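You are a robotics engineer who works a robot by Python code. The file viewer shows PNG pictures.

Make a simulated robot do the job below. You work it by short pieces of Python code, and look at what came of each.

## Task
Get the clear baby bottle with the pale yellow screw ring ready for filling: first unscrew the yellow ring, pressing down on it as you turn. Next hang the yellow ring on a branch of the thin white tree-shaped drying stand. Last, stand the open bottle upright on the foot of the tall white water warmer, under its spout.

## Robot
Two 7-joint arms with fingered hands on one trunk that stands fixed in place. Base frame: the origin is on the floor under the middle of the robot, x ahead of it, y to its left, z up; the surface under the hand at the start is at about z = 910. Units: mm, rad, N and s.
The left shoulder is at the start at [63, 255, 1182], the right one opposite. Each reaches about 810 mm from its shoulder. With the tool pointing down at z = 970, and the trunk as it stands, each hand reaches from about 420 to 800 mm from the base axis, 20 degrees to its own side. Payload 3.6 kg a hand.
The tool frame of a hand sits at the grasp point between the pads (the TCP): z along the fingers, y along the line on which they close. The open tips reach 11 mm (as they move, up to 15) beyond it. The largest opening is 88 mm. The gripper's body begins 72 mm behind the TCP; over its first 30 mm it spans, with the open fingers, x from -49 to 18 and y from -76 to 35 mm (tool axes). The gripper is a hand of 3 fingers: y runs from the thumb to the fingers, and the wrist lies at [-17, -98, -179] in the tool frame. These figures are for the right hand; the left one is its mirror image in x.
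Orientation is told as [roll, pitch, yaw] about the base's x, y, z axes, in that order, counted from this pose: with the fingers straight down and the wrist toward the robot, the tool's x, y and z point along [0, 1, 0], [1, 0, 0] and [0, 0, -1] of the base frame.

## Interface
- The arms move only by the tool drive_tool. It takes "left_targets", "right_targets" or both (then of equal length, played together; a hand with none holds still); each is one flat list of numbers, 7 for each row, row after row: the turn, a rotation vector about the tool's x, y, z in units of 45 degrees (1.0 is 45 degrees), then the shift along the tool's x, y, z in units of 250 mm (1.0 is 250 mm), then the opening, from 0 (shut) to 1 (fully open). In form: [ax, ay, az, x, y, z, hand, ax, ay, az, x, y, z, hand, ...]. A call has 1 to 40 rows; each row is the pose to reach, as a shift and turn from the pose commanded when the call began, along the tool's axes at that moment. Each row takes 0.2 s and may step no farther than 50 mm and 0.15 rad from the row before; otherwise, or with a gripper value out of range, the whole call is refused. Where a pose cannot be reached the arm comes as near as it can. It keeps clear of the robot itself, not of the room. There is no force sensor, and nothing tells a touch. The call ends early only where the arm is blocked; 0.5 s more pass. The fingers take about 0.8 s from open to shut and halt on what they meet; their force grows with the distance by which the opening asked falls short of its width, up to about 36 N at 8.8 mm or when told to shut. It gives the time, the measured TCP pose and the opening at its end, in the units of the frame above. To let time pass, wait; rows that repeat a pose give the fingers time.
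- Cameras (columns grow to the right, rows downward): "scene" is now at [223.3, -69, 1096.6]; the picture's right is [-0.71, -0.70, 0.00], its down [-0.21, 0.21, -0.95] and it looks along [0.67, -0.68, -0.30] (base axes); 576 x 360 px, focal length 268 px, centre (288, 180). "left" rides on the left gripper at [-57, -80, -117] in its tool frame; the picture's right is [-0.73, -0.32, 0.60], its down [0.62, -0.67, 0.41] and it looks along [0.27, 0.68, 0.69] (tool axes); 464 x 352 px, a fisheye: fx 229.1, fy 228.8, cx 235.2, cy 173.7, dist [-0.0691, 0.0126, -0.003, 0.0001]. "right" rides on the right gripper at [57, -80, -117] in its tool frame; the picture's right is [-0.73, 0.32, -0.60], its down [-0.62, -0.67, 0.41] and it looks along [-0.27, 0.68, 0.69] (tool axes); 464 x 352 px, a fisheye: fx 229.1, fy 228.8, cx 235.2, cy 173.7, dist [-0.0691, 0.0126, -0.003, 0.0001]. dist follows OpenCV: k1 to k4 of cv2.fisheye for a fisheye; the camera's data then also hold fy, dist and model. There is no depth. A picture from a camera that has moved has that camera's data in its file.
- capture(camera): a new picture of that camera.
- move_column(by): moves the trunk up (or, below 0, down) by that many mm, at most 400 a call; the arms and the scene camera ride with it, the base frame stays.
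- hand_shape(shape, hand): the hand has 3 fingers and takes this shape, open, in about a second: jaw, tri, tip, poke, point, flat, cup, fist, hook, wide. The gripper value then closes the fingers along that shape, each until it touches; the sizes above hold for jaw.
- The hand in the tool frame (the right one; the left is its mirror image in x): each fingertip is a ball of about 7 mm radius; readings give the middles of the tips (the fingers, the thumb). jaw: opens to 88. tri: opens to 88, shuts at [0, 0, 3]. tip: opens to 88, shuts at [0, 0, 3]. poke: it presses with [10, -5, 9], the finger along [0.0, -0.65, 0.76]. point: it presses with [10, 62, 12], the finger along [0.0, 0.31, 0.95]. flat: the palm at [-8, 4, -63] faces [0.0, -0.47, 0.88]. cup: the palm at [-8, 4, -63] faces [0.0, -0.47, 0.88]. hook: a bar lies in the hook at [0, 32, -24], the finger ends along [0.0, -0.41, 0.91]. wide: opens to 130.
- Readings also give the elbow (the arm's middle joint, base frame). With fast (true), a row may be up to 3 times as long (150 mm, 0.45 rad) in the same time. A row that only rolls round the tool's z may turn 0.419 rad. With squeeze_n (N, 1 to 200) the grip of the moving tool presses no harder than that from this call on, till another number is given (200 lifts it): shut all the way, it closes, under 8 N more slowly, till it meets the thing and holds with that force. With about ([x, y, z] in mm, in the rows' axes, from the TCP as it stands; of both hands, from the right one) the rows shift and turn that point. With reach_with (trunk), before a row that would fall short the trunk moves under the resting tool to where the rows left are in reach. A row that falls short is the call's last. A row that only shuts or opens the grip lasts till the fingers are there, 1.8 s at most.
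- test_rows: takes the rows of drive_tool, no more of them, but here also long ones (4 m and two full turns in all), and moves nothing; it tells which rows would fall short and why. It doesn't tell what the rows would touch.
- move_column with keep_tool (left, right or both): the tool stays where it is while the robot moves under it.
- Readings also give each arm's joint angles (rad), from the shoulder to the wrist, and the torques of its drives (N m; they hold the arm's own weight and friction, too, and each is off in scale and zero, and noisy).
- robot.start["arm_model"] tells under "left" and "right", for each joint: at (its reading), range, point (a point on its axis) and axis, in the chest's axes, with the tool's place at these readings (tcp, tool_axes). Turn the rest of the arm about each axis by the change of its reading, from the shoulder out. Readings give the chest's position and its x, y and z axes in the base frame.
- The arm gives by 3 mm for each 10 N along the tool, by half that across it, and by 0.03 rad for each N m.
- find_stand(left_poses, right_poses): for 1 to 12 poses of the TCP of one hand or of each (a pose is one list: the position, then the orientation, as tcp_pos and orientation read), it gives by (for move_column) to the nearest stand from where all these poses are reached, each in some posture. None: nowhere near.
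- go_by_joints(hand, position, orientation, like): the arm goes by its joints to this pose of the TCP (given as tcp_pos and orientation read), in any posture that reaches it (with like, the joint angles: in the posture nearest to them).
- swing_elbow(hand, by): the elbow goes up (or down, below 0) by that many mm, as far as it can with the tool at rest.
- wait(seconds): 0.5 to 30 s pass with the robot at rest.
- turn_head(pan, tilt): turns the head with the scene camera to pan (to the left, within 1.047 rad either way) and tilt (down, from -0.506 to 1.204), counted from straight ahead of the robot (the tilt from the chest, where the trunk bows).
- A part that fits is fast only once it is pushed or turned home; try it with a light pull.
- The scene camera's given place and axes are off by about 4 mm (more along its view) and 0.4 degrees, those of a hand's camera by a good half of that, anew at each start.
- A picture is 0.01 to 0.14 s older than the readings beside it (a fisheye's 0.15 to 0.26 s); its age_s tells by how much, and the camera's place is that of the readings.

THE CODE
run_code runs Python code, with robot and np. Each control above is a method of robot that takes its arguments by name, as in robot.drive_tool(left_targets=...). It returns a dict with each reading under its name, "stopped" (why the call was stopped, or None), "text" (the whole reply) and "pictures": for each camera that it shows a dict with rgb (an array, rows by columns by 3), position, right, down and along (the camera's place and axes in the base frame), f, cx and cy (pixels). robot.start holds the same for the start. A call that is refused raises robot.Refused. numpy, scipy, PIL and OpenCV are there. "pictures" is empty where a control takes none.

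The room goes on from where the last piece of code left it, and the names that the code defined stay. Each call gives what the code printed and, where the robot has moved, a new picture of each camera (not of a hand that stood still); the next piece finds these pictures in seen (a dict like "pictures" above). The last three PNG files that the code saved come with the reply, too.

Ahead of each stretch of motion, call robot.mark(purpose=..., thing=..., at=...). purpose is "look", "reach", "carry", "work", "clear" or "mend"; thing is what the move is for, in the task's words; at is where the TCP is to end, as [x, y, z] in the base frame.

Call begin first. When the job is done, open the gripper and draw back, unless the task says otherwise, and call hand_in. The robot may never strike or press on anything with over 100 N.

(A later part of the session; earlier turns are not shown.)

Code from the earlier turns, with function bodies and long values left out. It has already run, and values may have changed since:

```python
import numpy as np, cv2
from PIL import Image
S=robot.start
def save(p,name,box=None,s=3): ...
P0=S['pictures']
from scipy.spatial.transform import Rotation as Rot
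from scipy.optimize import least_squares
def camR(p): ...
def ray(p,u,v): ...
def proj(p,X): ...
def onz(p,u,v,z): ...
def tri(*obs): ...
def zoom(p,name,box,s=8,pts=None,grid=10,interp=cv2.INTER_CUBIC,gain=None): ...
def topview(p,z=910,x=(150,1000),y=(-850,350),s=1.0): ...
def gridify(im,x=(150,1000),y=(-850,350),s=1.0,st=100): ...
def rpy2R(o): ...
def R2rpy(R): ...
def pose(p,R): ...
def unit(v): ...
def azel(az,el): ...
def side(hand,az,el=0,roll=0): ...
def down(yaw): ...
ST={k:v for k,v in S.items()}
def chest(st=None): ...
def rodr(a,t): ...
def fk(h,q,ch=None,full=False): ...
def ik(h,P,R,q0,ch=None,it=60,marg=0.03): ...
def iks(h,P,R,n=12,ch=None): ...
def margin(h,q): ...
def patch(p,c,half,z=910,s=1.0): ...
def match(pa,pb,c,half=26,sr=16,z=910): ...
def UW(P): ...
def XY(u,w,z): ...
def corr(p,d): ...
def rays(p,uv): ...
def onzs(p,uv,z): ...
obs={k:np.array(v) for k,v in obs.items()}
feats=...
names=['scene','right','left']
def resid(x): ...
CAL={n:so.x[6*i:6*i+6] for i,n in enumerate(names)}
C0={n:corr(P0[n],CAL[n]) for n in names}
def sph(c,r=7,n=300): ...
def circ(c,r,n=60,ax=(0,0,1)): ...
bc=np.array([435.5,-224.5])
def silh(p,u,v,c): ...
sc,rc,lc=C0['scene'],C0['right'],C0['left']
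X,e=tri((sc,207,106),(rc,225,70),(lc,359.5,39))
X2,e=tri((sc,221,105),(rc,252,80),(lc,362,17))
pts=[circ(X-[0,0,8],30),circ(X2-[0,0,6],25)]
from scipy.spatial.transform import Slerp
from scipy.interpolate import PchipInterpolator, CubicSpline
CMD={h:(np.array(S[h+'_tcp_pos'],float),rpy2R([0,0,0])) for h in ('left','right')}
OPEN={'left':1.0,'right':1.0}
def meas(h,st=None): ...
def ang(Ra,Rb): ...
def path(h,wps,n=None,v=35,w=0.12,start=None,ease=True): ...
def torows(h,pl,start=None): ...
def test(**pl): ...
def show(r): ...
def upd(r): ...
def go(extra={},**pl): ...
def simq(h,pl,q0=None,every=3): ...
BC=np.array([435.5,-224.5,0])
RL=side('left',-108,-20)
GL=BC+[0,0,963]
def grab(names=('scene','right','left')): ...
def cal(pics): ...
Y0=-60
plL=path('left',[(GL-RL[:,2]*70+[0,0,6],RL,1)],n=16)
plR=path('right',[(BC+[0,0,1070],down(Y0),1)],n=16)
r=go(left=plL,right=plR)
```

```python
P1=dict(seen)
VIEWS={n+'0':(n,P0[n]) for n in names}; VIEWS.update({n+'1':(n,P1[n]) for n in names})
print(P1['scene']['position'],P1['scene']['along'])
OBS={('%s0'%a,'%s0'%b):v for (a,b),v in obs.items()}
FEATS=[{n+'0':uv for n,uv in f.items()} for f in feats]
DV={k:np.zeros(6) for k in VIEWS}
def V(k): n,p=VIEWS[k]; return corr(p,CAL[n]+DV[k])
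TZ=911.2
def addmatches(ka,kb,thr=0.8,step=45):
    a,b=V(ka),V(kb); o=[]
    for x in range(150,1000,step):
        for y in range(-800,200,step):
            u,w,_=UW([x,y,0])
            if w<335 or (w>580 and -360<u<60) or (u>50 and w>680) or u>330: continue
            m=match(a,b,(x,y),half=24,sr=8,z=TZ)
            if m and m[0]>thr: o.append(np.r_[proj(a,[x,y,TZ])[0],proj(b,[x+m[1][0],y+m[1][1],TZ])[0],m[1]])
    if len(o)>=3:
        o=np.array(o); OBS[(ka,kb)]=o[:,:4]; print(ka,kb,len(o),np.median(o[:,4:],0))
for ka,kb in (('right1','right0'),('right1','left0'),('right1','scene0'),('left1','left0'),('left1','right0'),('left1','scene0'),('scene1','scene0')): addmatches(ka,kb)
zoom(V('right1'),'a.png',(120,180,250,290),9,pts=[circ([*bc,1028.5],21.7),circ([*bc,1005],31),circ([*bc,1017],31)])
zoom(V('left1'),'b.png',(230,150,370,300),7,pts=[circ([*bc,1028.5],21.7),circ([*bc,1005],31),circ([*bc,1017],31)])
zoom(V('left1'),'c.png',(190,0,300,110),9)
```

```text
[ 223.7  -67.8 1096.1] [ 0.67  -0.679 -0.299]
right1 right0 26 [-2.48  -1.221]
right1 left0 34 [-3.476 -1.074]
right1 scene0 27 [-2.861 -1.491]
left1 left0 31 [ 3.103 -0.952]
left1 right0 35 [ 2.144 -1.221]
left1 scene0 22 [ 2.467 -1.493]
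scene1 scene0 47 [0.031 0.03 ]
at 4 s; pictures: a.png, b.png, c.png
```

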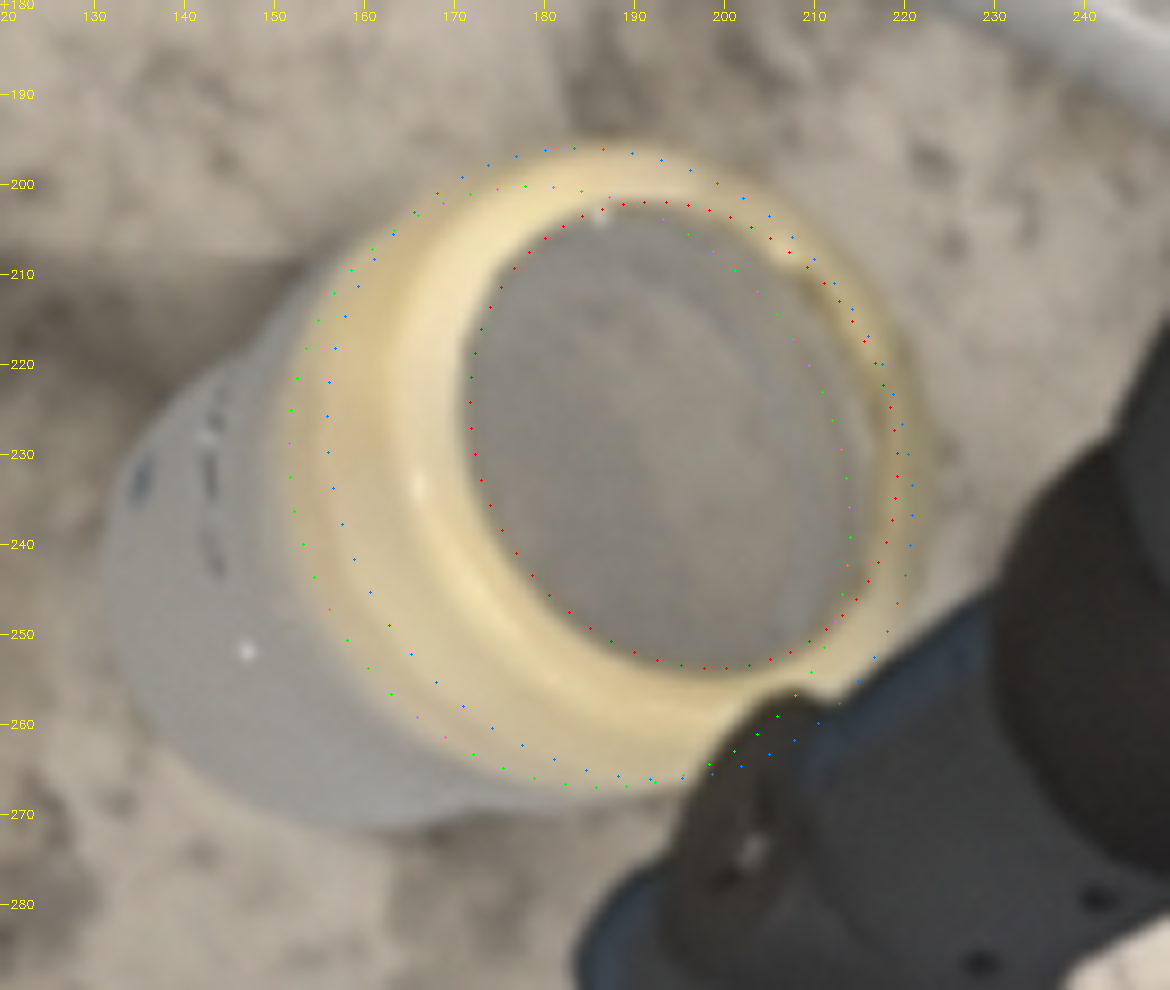

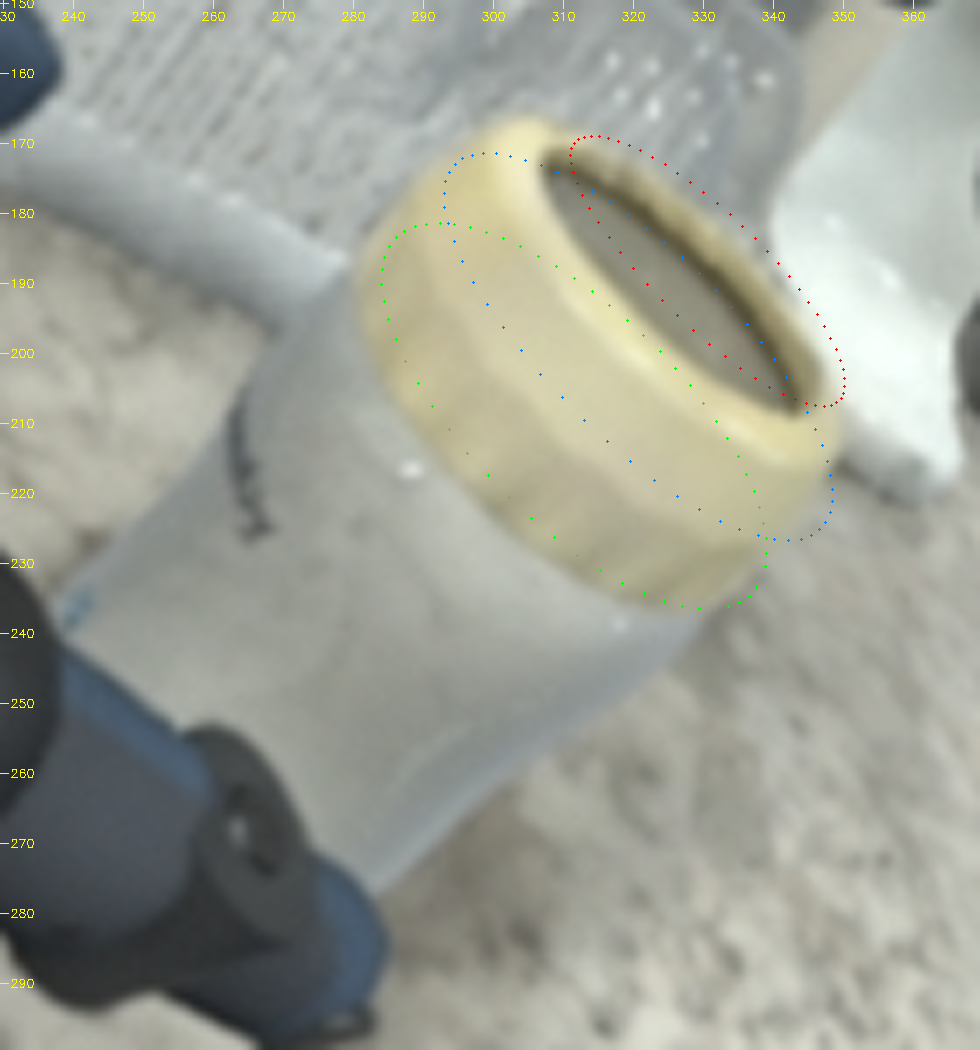

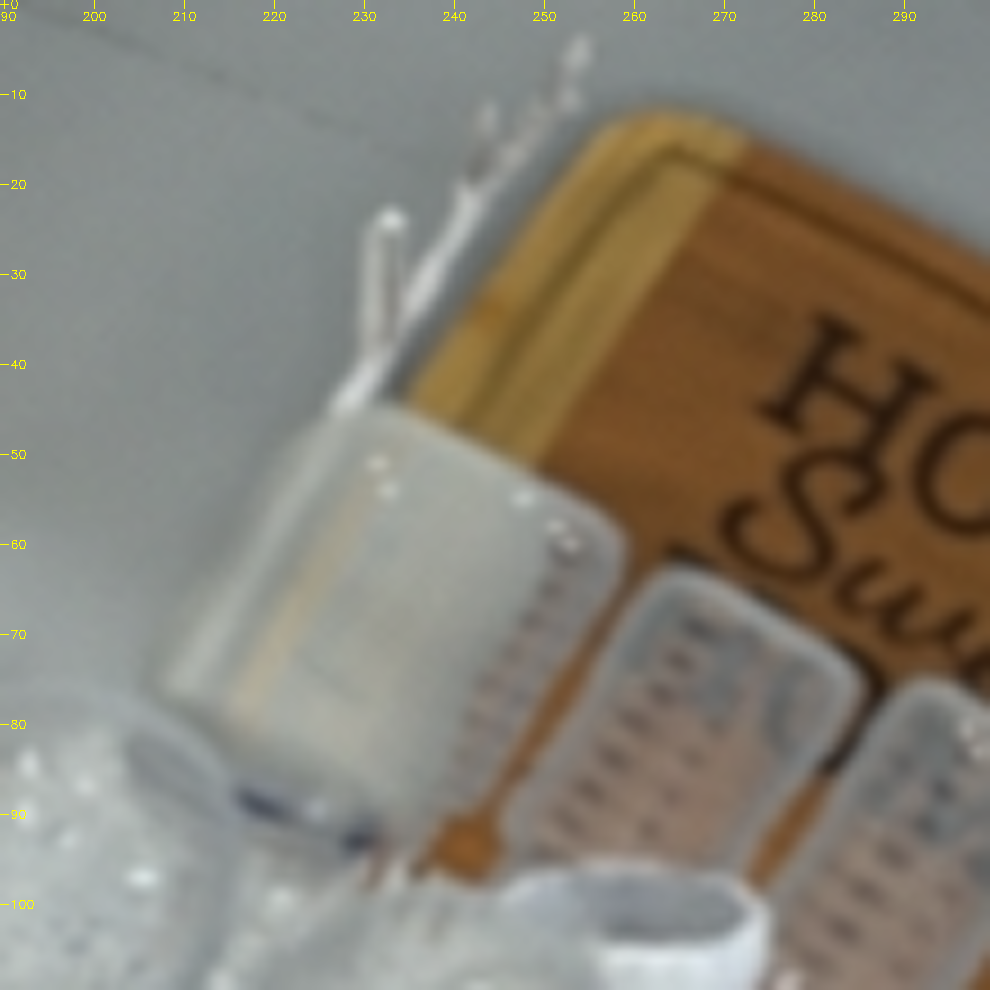

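```python
FEATS[0]['left1']=(233,23.8); FEATS[2]['left1']=(254,5.3); FEATS[4]['right1']=(195,228.3); FEATS[4]['left1']=(326.8,190.3)
def BA():
    global CAL,DV,TZ
    ks=list(VIEWS)
    def unpack(x):
        cal={n:x[6*i:6*i+6] for i,n in enumerate(names)}; dv={k:x[19+6*i:25+6*i] for i,k in enumerate(ks)}
        return cal,dv,910+x[18]
    def res(x):
        cal,dv,z=unpack(x); C={k:corr(VIEWS[k][1],cal[VIEWS[k][0]]+dv[k]) for k in ks}; r=[]
        for (a,b),o in OBS.items():
            r.append(((proj(C[a],onzs(C[b],o[:,2:],z))-o[:,:2])/0.5).ravel())
        for f in FEATS:
            X,_=tri(*[(C[n],*uv) for n,uv in f.items()])
            for n,uv in f.items(): r.append((proj(C[n],X)[0]-uv)/0.6)
        r.append(x[:18]/np.array([3,3,5,.4,.4,.4]+[2.5,2.5,2.5,.3,.3,.3]*2)); r.append([x[18]/3])
        r.append(x[19:]/np.tile([1,1,1,.15,.15,.15],len(ks)))
        return np.concatenate(r)
    x0=np.r_[np.concatenate([CAL[n] for n in names]),TZ-910,np.concatenate([DV[k] for k in ks])]
    so=least_squares(res,x0,loss='soft_l1',max_nfev=25)
    CAL,DV,TZ=unpack(so.x); print('rms',np.std(so.fun),'TZ',TZ)
    for n in names: print(n,CAL[n])
    for k in ks: print(k,DV[k],(V(k)['position']-np.array(VIEWS[k][1]['position'])))
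    for f in FEATS:
        X,e=tri(*[(V(n),*uv) for n,uv in f.items()]); print(X,UW(X),e)
BA()
def tipsof(h,st=None):
    st=st or ST; P,R=meas(h,st); return P+np.array(st[h+'_fingertips'])@R.T
def balls(h,p,st=None): return np.vstack([circ(t,7,24,t-np.array(p['position'])) for t in tipsof(h,st)])
zoom(V('scene1'),'a.png',(130,70,310,290),5,pts=[balls('right',V('scene1')),balls('left',V('scene1'))])
zoom(V('right1'),'b.png',(0,130,300,330),4,pts=[balls('right',V('right1')),balls('left',V('right1'))])
zoom(V('left1'),'c.png',(170,100,430,320),4,pts=[balls('right',V('left1')),balls('left',V('left1'))])
```

```text
rms 0.3247012156860512 TZ 910.6073566451668
scene [-0.858 -1.209  2.596 -0.19  -0.238  0.172]
right [ 1.364  1.299  5.551 -0.223 -0.063  0.102]
left [ 0.802  2.865  2.519  0.001 -0.228  0.05 ]
scene0 [-0.019 -0.022  0.06  -0.005 -0.011  0.016] [ 2.664 -1.449  0.377]
right0 [ 0.262  0.233 -0.213 -0.017  0.041  0.043] [ 3.107 -3.568 -3.331]
left0 [-0.427  0.274  1.245 -0.006 -0.02   0.057] [ 0.331  2.692 -4.099]
scene1 [-0.073 -0.103  0.032 -0.02  -0.018  0.006] [ 2.701 -1.408  0.464]
right1 [-0.062 -0.043  0.699 -0.028 -0.059 -0.018] [-1.082 -4.997 -4.022]
left1 [ 0.6    0.037 -0.571  0.006 -0.026 -0.042] [-1.852 -2.266 -2.37 ]
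[ 763.952 -315.871 1114.575] [-316.841  763.55  1114.575] [0.308 0.067 0.223 0.157]
[ 817.224 -373.4   1090.562] [-313.832  841.898 1090.562] [1.145 2.11  1.464]
[ 819.394 -376.439 1187.013] [-313.216  845.582 1187.013] [1.251 0.732 1.963]
[ 417.981 -609.281 1173.112] [ 135.269  726.384 1173.112] [0.007 0.007]
[ 437.613 -225.478 1026.905] [-150.002  468.876 1026.905] [0.147 0.729 0.523 0.399 0.732]
at 4 s; pictures: a.png, b.png, c.png
```

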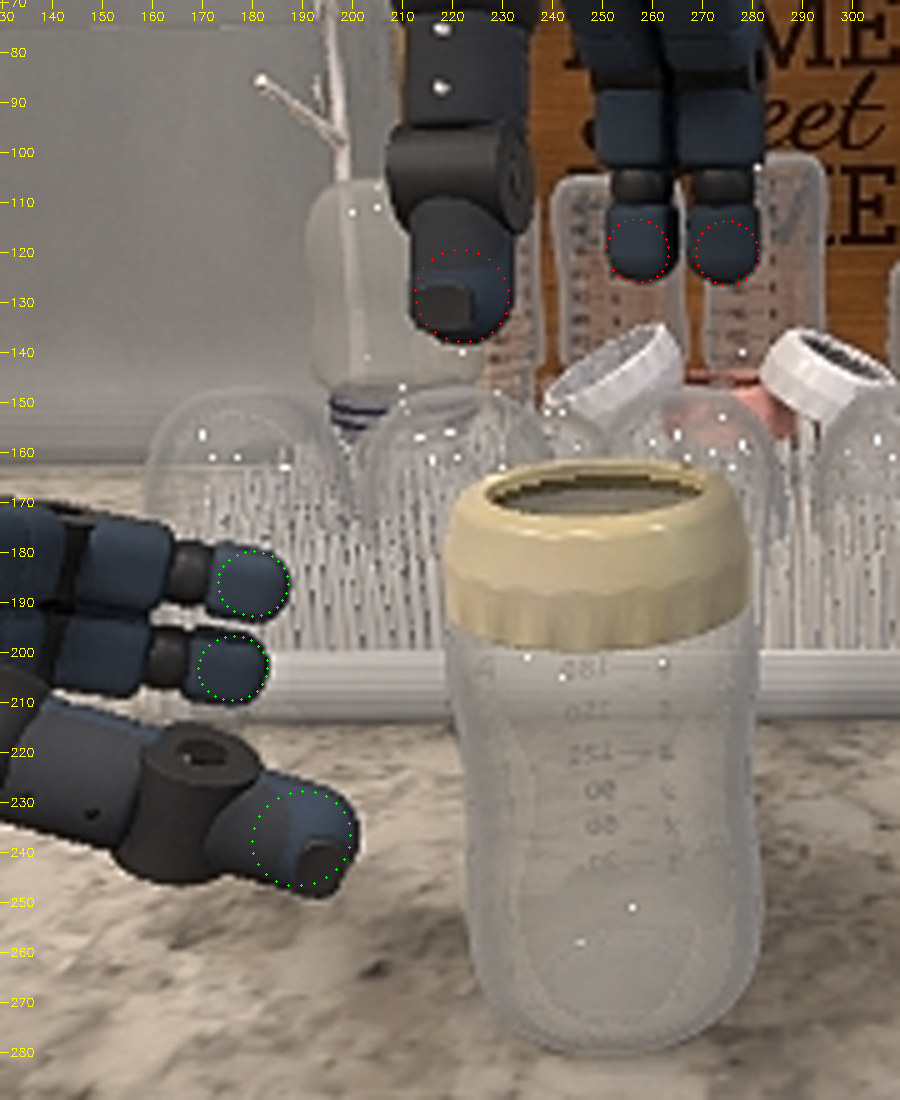

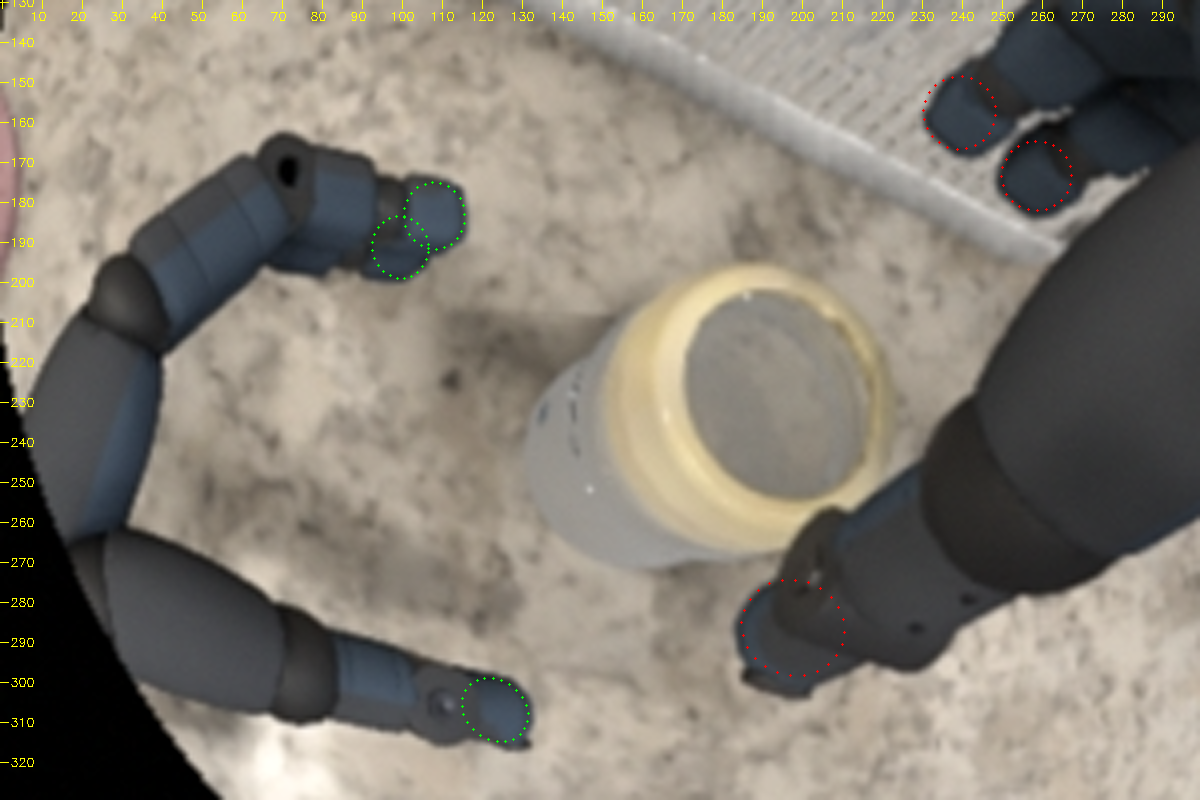

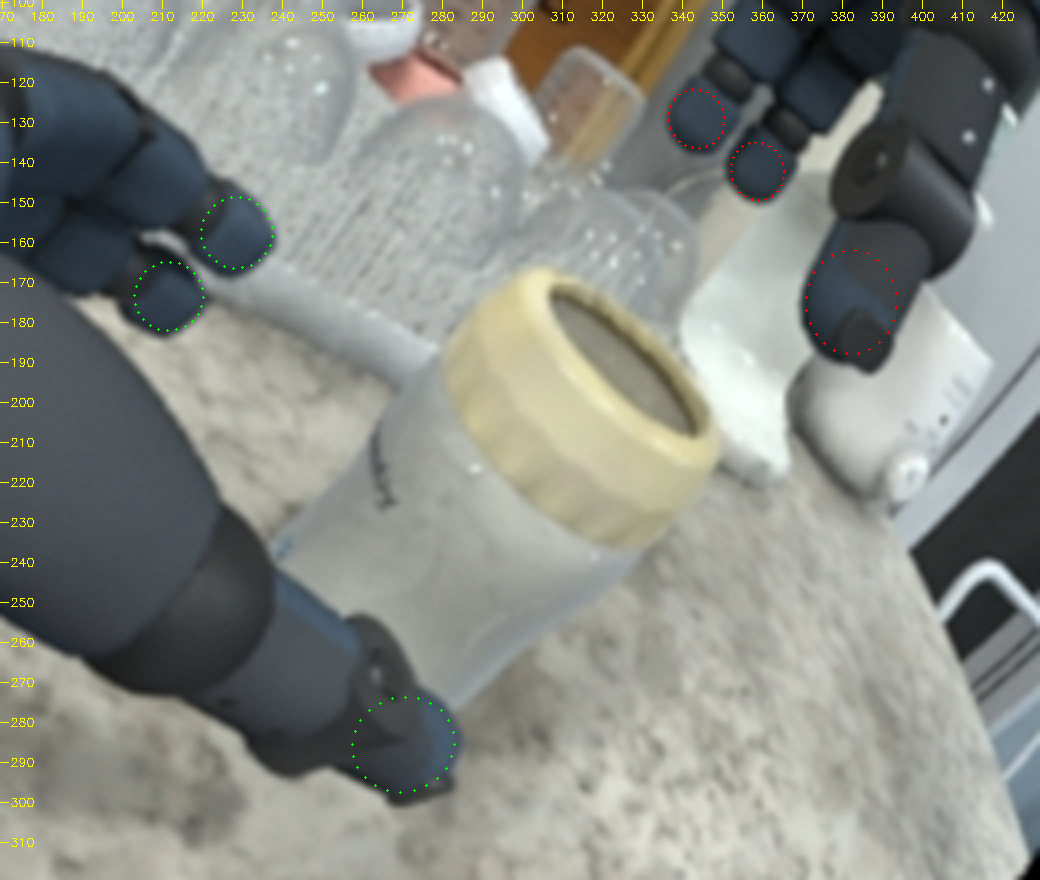

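```python
for h in ('left','right'): CMD[h]=(meas(h)[0],CMD[h][1])
BC=np.array([437.6,-225.5,0]); bc=BC[:2]
GL=BC+[0,0,962]; GR=BC+[0,0,1016.5]
plL=path('left',[(GL,RL,1)],n=6); plR=path('right',[(GR,down(Y0),1)],n=6)
plL+=[(GL,RL,0)]; plR+=[plR[-1]]
robot.mark(purpose='reach',thing='clear baby bottle (left hand holds it) and yellow ring',at=[float(a) for a in GR])
r=go(left=plL,right=plR)
print(r['left_fingertips'],r['right_fingertips'])
```

```text
left [ 437.7 -226.1  961.3] err [ 0.1 -0.6 -0.7] [0.  0.1 0. ] open 62.8 
   q [0.867, 0.023, -1.169, 1.55, 0.649, -0.515, 1.421] elb [283.1, 233.2, 961.9] 
   tq [15.24, -4.85, 2.0, 2.9, -0.06, 0.16, 0.07]
right [ 435.7 -225.  1017.5] err [-1.9  0.5  1. ] [ 0.   0.2 -0.2] open 87.6 
   q [-0.897, 2.564, 1.004, 2.196, 1.456, -1.655, 2.545] elb [303.8, -403.3, 1315.2] 
   tq [10.6, 1.96, 4.5, -2.35, -0.1, -0.32, -0.15]
t 7.4 stopped None chest [46.5, -0.9, 1182.0]
[[-9.9, 36.6, 3.8], [10.4, 36.4, 4.3], [-0.3, -41.4, 2.5]] [[10.5, 50.4, 3.0], [-10.3, 51.7, 3.2], [-0.1, -50.6, 1.3]]
at 7 s; pictures: scene, right, left
```

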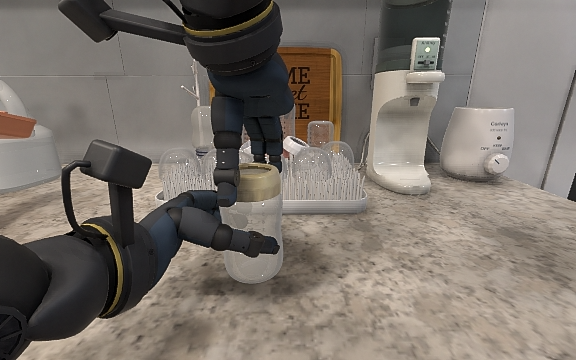

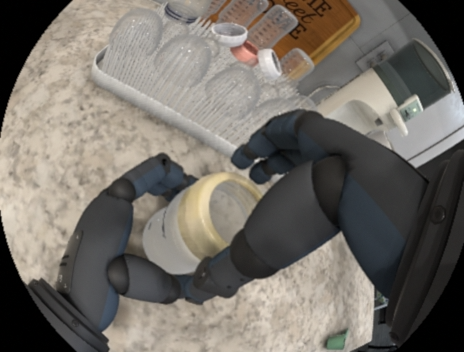

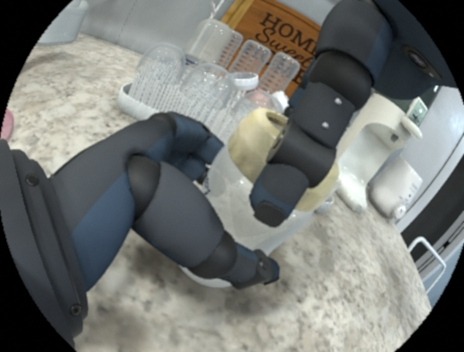

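```python
P2=dict(seen); C2=cal(P2)
b2=bc-2.5*RL[:2,1]; print(b2)
def bottlepts(c,dz=0): return [circ([*c,1027.3+dz],21.7),circ([*c,1004+dz],31),circ([*c,1016+dz],31),circ([*c,TZ],24),circ([*c,930],32)]
zoom(C2['scene'],'a.png',(190,140,300,295),7,pts=bottlepts(b2))
zoom(C2['right'],'b.png',(130,150,290,300),7,pts=bottlepts(b2))
zoom(C2['left'],'c.png',(170,90,360,300),5,pts=bottlepts(b2))
```

```text
[ 435.222 -224.727]
at 7 s; pictures: a.png, b.png, c.png
```

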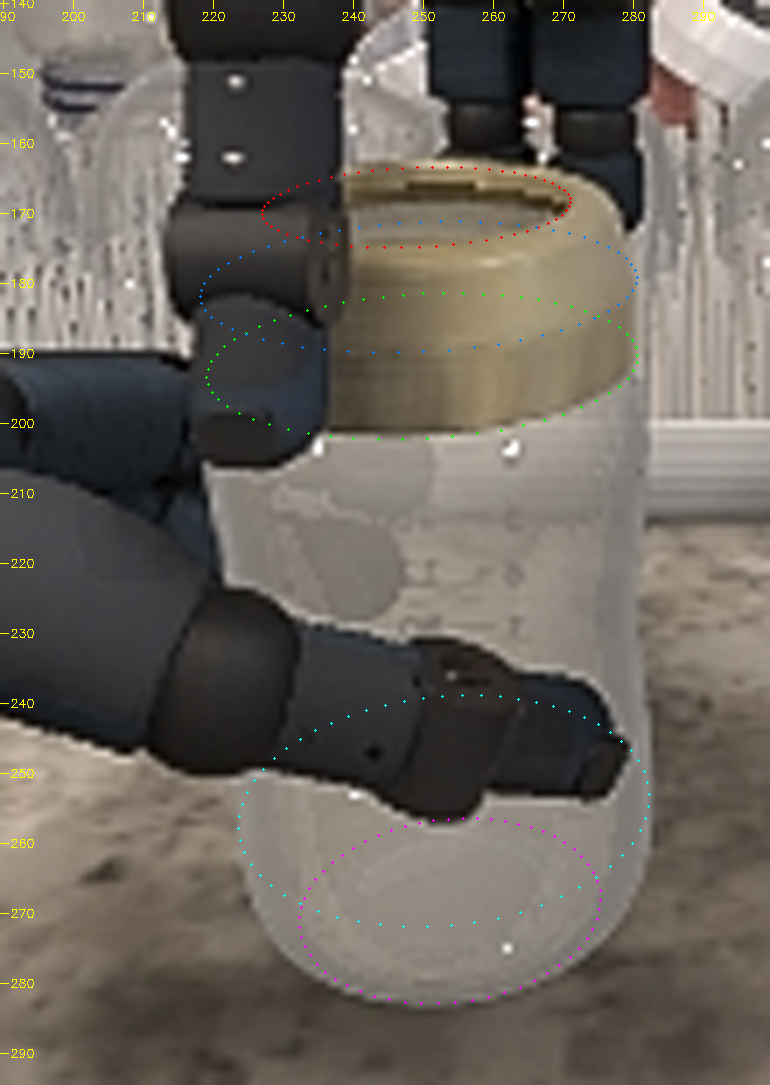

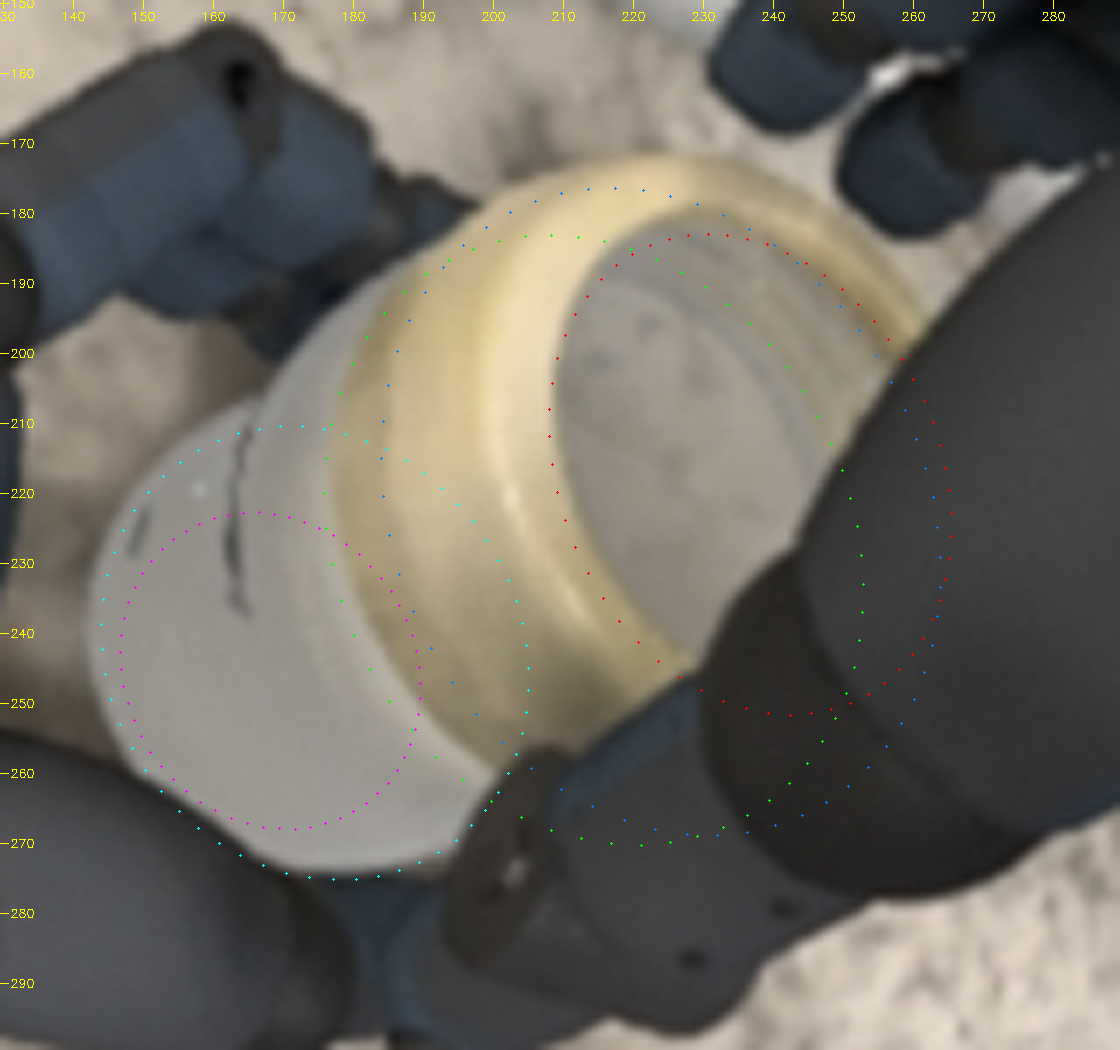

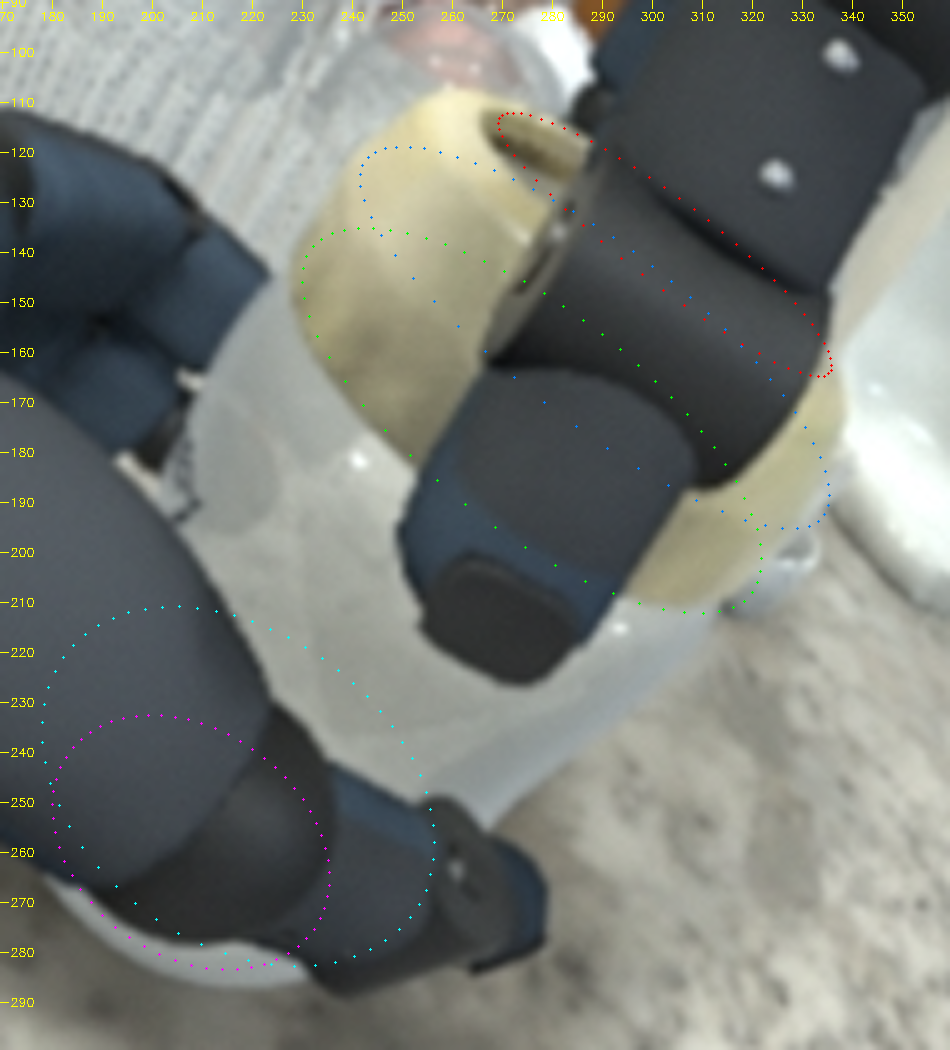

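```python
robot.mark(purpose='work',thing='yellow ring: grip it and press down',at=[float(a) for a in GR-[0,0,6]])
r=go(right=[(GR,down(Y0),0)])
print(r['left_fingertips'],r['right_fingertips'])
TQ0=np.array(r['right_joint torques']); ST0=dict(r)
r=go(right=[(GR-[0,0,3.5],down(Y0),0),(GR-[0,0,7],down(Y0),0)])
print(r['left_fingertips'],r['right_fingertips'])
def wrench(h,dtq,q):
    p,R,pts,axs=fk(h,q,full=True); J=np.vstack([np.cross(axs,p-pts).T/1000,axs.T])
    return np.linalg.lstsq(J.T,dtq,rcond=None)[0]
print('force on ring',wrench('right',np.array(r['right_joint torques'])-TQ0,r['right_joint angles']))
```

```text
left [ 437.5 -226.3  961.2] err [-0.1 -0.8 -0.8] [-0.2  0.   0. ] open 59.4 
   q [0.866, 0.021, -1.168, 1.55, 0.648, -0.513, 1.421] elb [283.1, 233.2, 961.9] 
   tq [13.85, -5.13, 1.81, 2.55, -0.25, 0.09, 0.01]
right [ 435.7 -225.1 1017.5] err [-1.9  0.4  1. ] [ 0.   0.2 -0.2] open 54.8 
   q [-0.897, 2.564, 1.004, 2.196, 1.456, -1.655, 2.545] elb [303.8, -403.3, 1315.2] 
   tq [10.84, 2.39, 4.78, -2.05, -0.14, -0.11, -0.14]
t 9.1 stopped None chest [46.4, -0.9, 1182.0]
[[-10.9, 33.8, 3.2], [10.1, 34.2, 2.3], [-1.6, -37.7, 3.1]] [[9.2, 32.4, 4.9], [-10.0, 33.8, 4.3], [0.0, -34.6, 3.3]]
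left [ 437.3 -226.1  961.3] err [-0.3 -0.6 -0.7] [-0.1 -0.1  0.2] open 58.2 
   q [0.86, 0.021, -1.171, 1.538, 0.648, -0.504, 1.419] elb [281.8, 236.4, 964.3] 
   tq [15.19, -4.74, 1.28, 2.63, 0.09, 0.11, -0.01]
right [ 436.6 -226.1 1015.8] err [-1.  -0.6  6.3] [-0.1 -0.2 -0.3] open 44.4 
   q [-0.932, 2.559, 1.018, 2.192, 1.429, -1.67, 2.553] elb [305.5, -403.4, 1308.0] 
   tq [6.62, 1.91, 2.07, -1.25, 0.14, 1.22, -0.21]
t 9.8 stopped None chest [44.5, 0.1, 1185.2]
[[-10.9, 33.8, 3.2], [10.1, 34.2, 2.3], [-1.6, -37.7, 3.1]] [[9.5, 31.7, 2.9], [-9.9, 31.5, 2.9], [-1.7, -34.7, 2.5]]
force on ring [  1.04   -2.9   -12.771   0.763  -0.338   0.476]
at 10 s; pictures: scene, right, left
```

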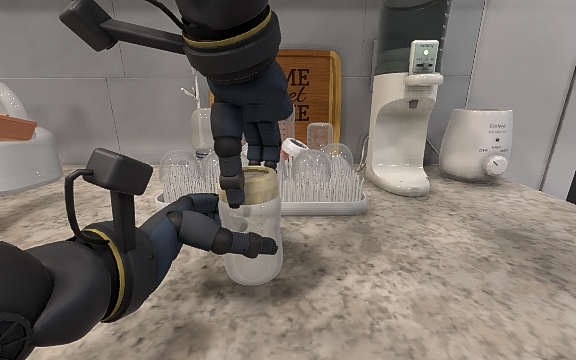

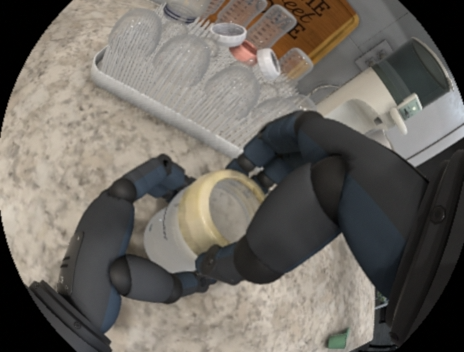

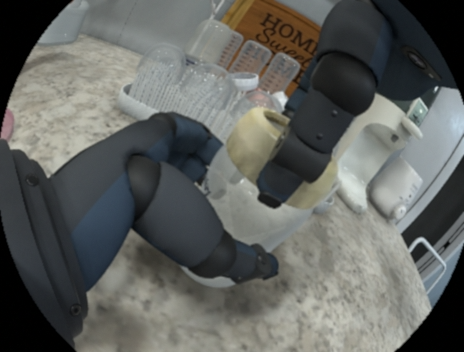

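```python
P3=dict(seen); C3=cal(P3)
b2=np.array([435.8,-224.8])
zoom(C3['scene'],'a.png',(190,110,300,295),6,pts=bottlepts(b2)[:3]+[balls('right',C3['scene'])])
zoom(C3['right'],'b.png',(130,120,300,300),6,pts=bottlepts(b2)[:3]+[balls('right',C3['right'])])
zoom(C3['left'],'c.png',(170,60,370,300),5,pts=bottlepts(b2)[:3]+[balls('right',C3['left'])])
print(tipsof('right'))
```

```text
[[ 460.58  -248.921 1013.024]
 [ 443.633 -258.367 1012.965]
 [ 417.929 -196.812 1013.191]]
at 10 s; pictures: a.png, b.png, c.png
```

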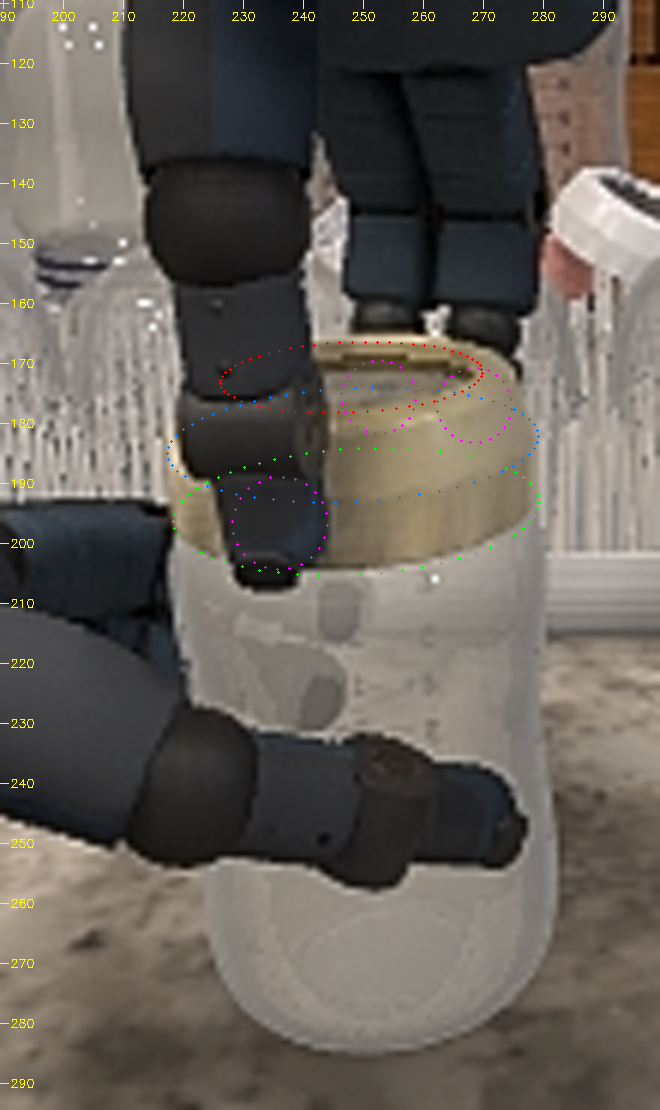

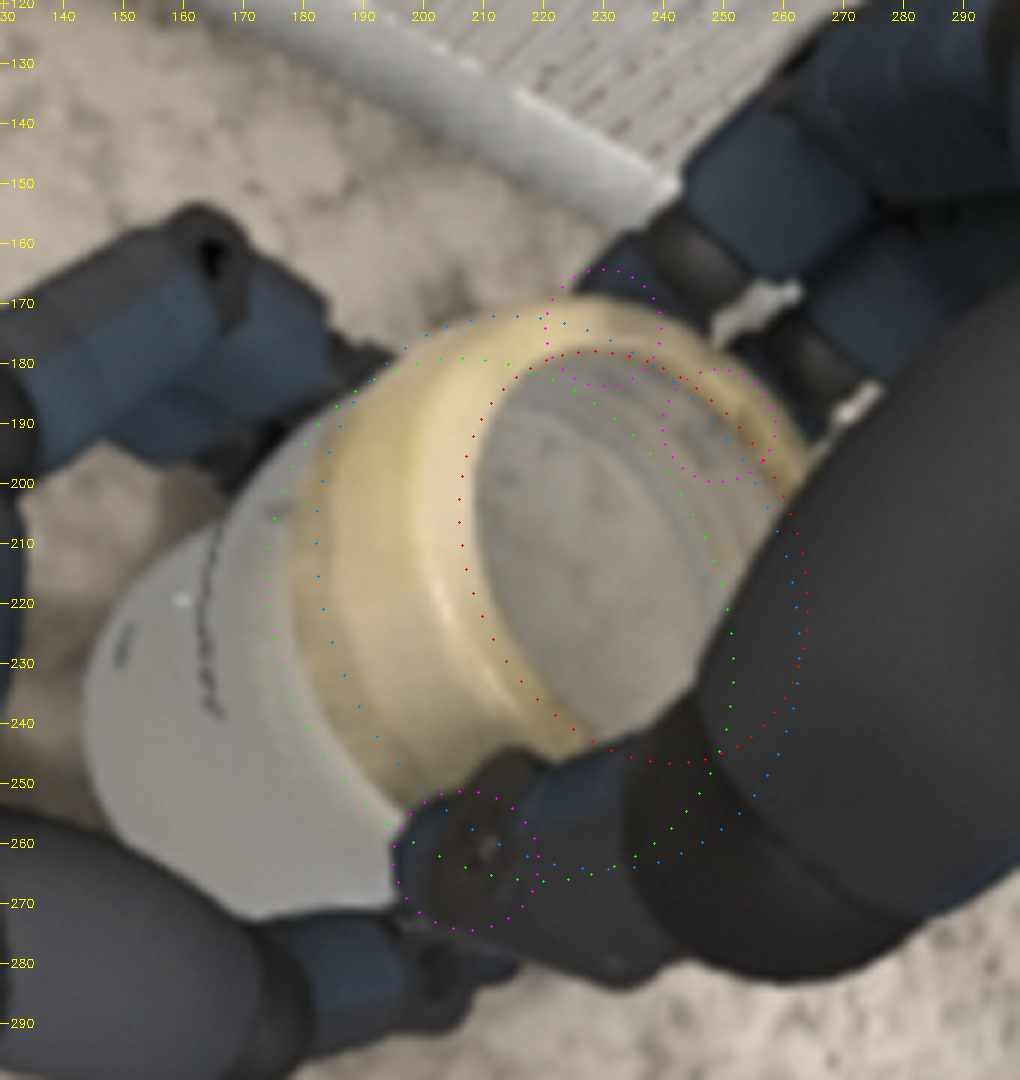

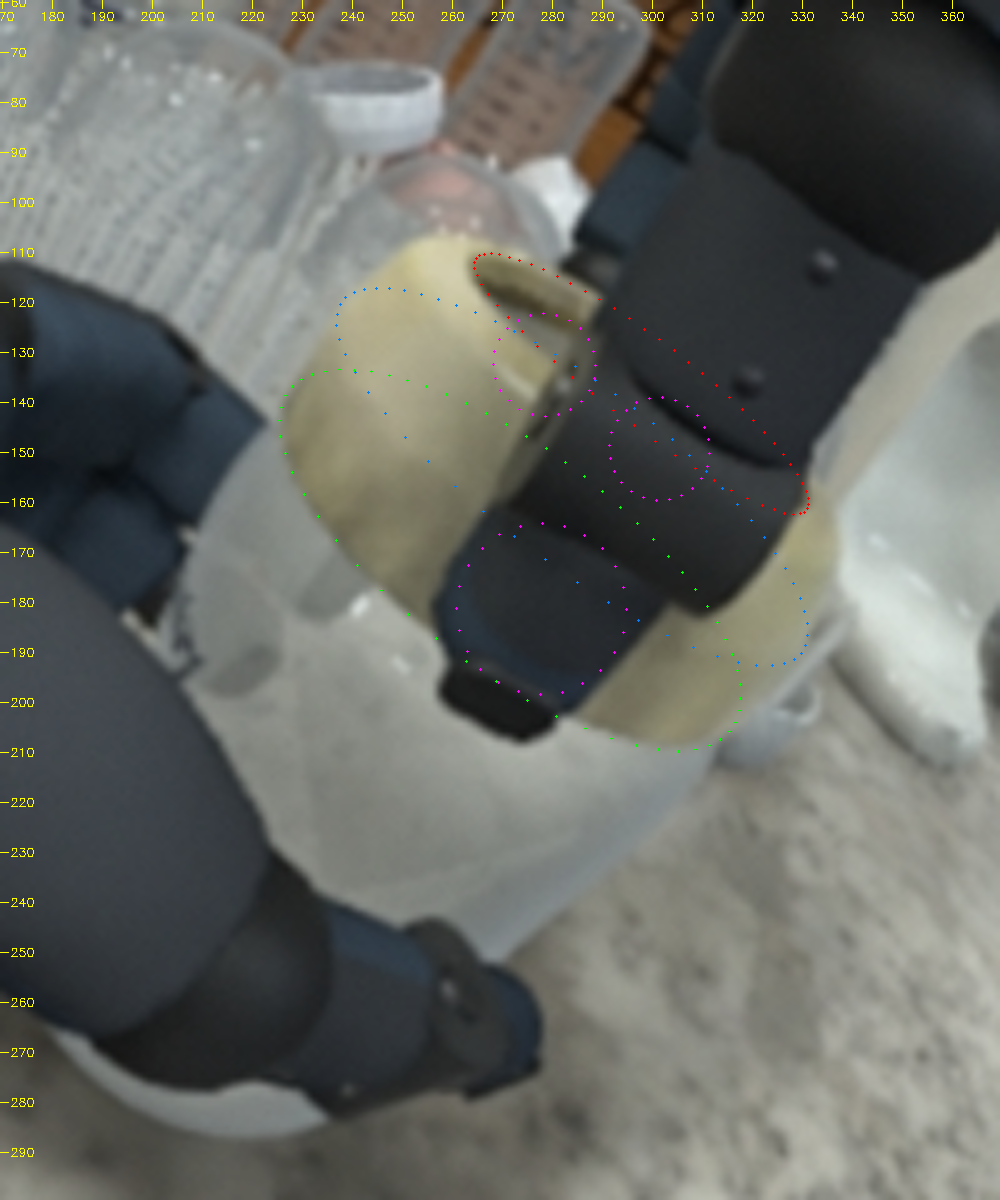

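```python
AX=np.array([436.4,-224.9])
def ringpose(yaw,z,o=0):
    R=down(yaw); return (np.r_[AX+1.3*R[:2,1],z],R,o)
zp=1016.5-9
yaws=[-60,-56,-48,-36,-22,-8,5,15]
pl=[ringpose(y,zp) for y in yaws]
robot.mark(purpose='work',thing='yellow ring: unscrew it, pressing down',at=[float(a) for a in pl[-1][0]])
r=go(right=pl)
print(r['left_fingertips'],r['right_fingertips'])
```

```text
left [ 437.8 -226.6  961.4] err [ 0.2 -1.1 -0.6] [-0.1 -0.   0.4] open 57.4 
   q [0.862, 0.017, -1.162, 1.55, 0.635, -0.518, 1.428] elb [283.9, 233.0, 960.7] 
   tq [13.68, -4.93, 0.19, 3.36, 0.38, 0.09, -0.14]
right [ 437.7 -223.9 1014.6] err [0.  0.7 7.1] [ 0.1  0.2 -0.4] open 42.2 
   q [-0.796, 2.119, 0.867, 2.361, 1.091, -0.951, 1.237] elb [215.9, -509.9, 1281.3] 
   tq [3.87, 4.56, 1.57, -1.66, 0.06, 0.19, -0.33]
t 11.9 stopped None chest [45.2, -0.7, 1182.9]
[[-10.9, 33.8, 3.2], [10.1, 34.2, 2.3], [-0.1, -38.2, 2.9]] [[9.7, 31.0, 3.3], [-10.0, 31.5, 3.3], [9.5, -34.6, 1.6]]
at 12 s; pictures: scene, right
```

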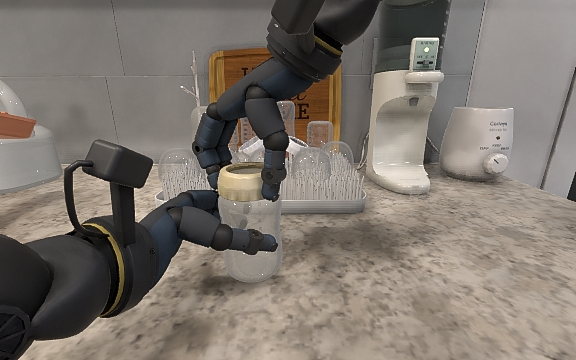

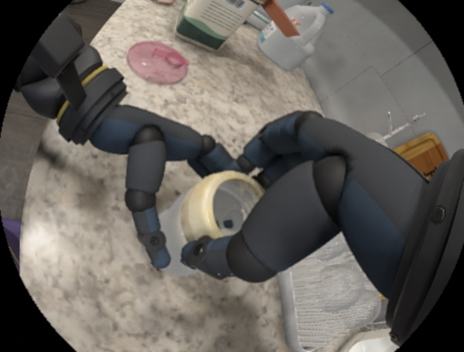

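```python
P4=grab(); C4=cal(P4)
a=zoom(C3['scene'],None,(205,140,295,295),6,pts=bottlepts(b2)[:2]); b=zoom(C4['scene'],None,(205,140,295,295),6,pts=bottlepts(b2)[:2])
Image.fromarray(np.hstack([a,b])).save('a.png')
a=zoom(C3['left'],None,(190,80,350,260),5,pts=bottlepts(b2)[:2]); b=zoom(C4['left'],None,(190,80,350,260),5,pts=bottlepts(b2)[:2])
Image.fromarray(np.hstack([a,b])).save('b.png')
a=zoom(C3['right'],None,(150,140,290,290),5); b=zoom(C4['right'],None,(150,140,290,290),5)
Image.fromarray(np.hstack([a,b])).save('c.png')
```

```text
at 12 s; pictures: a.png, b.png, c.png
```

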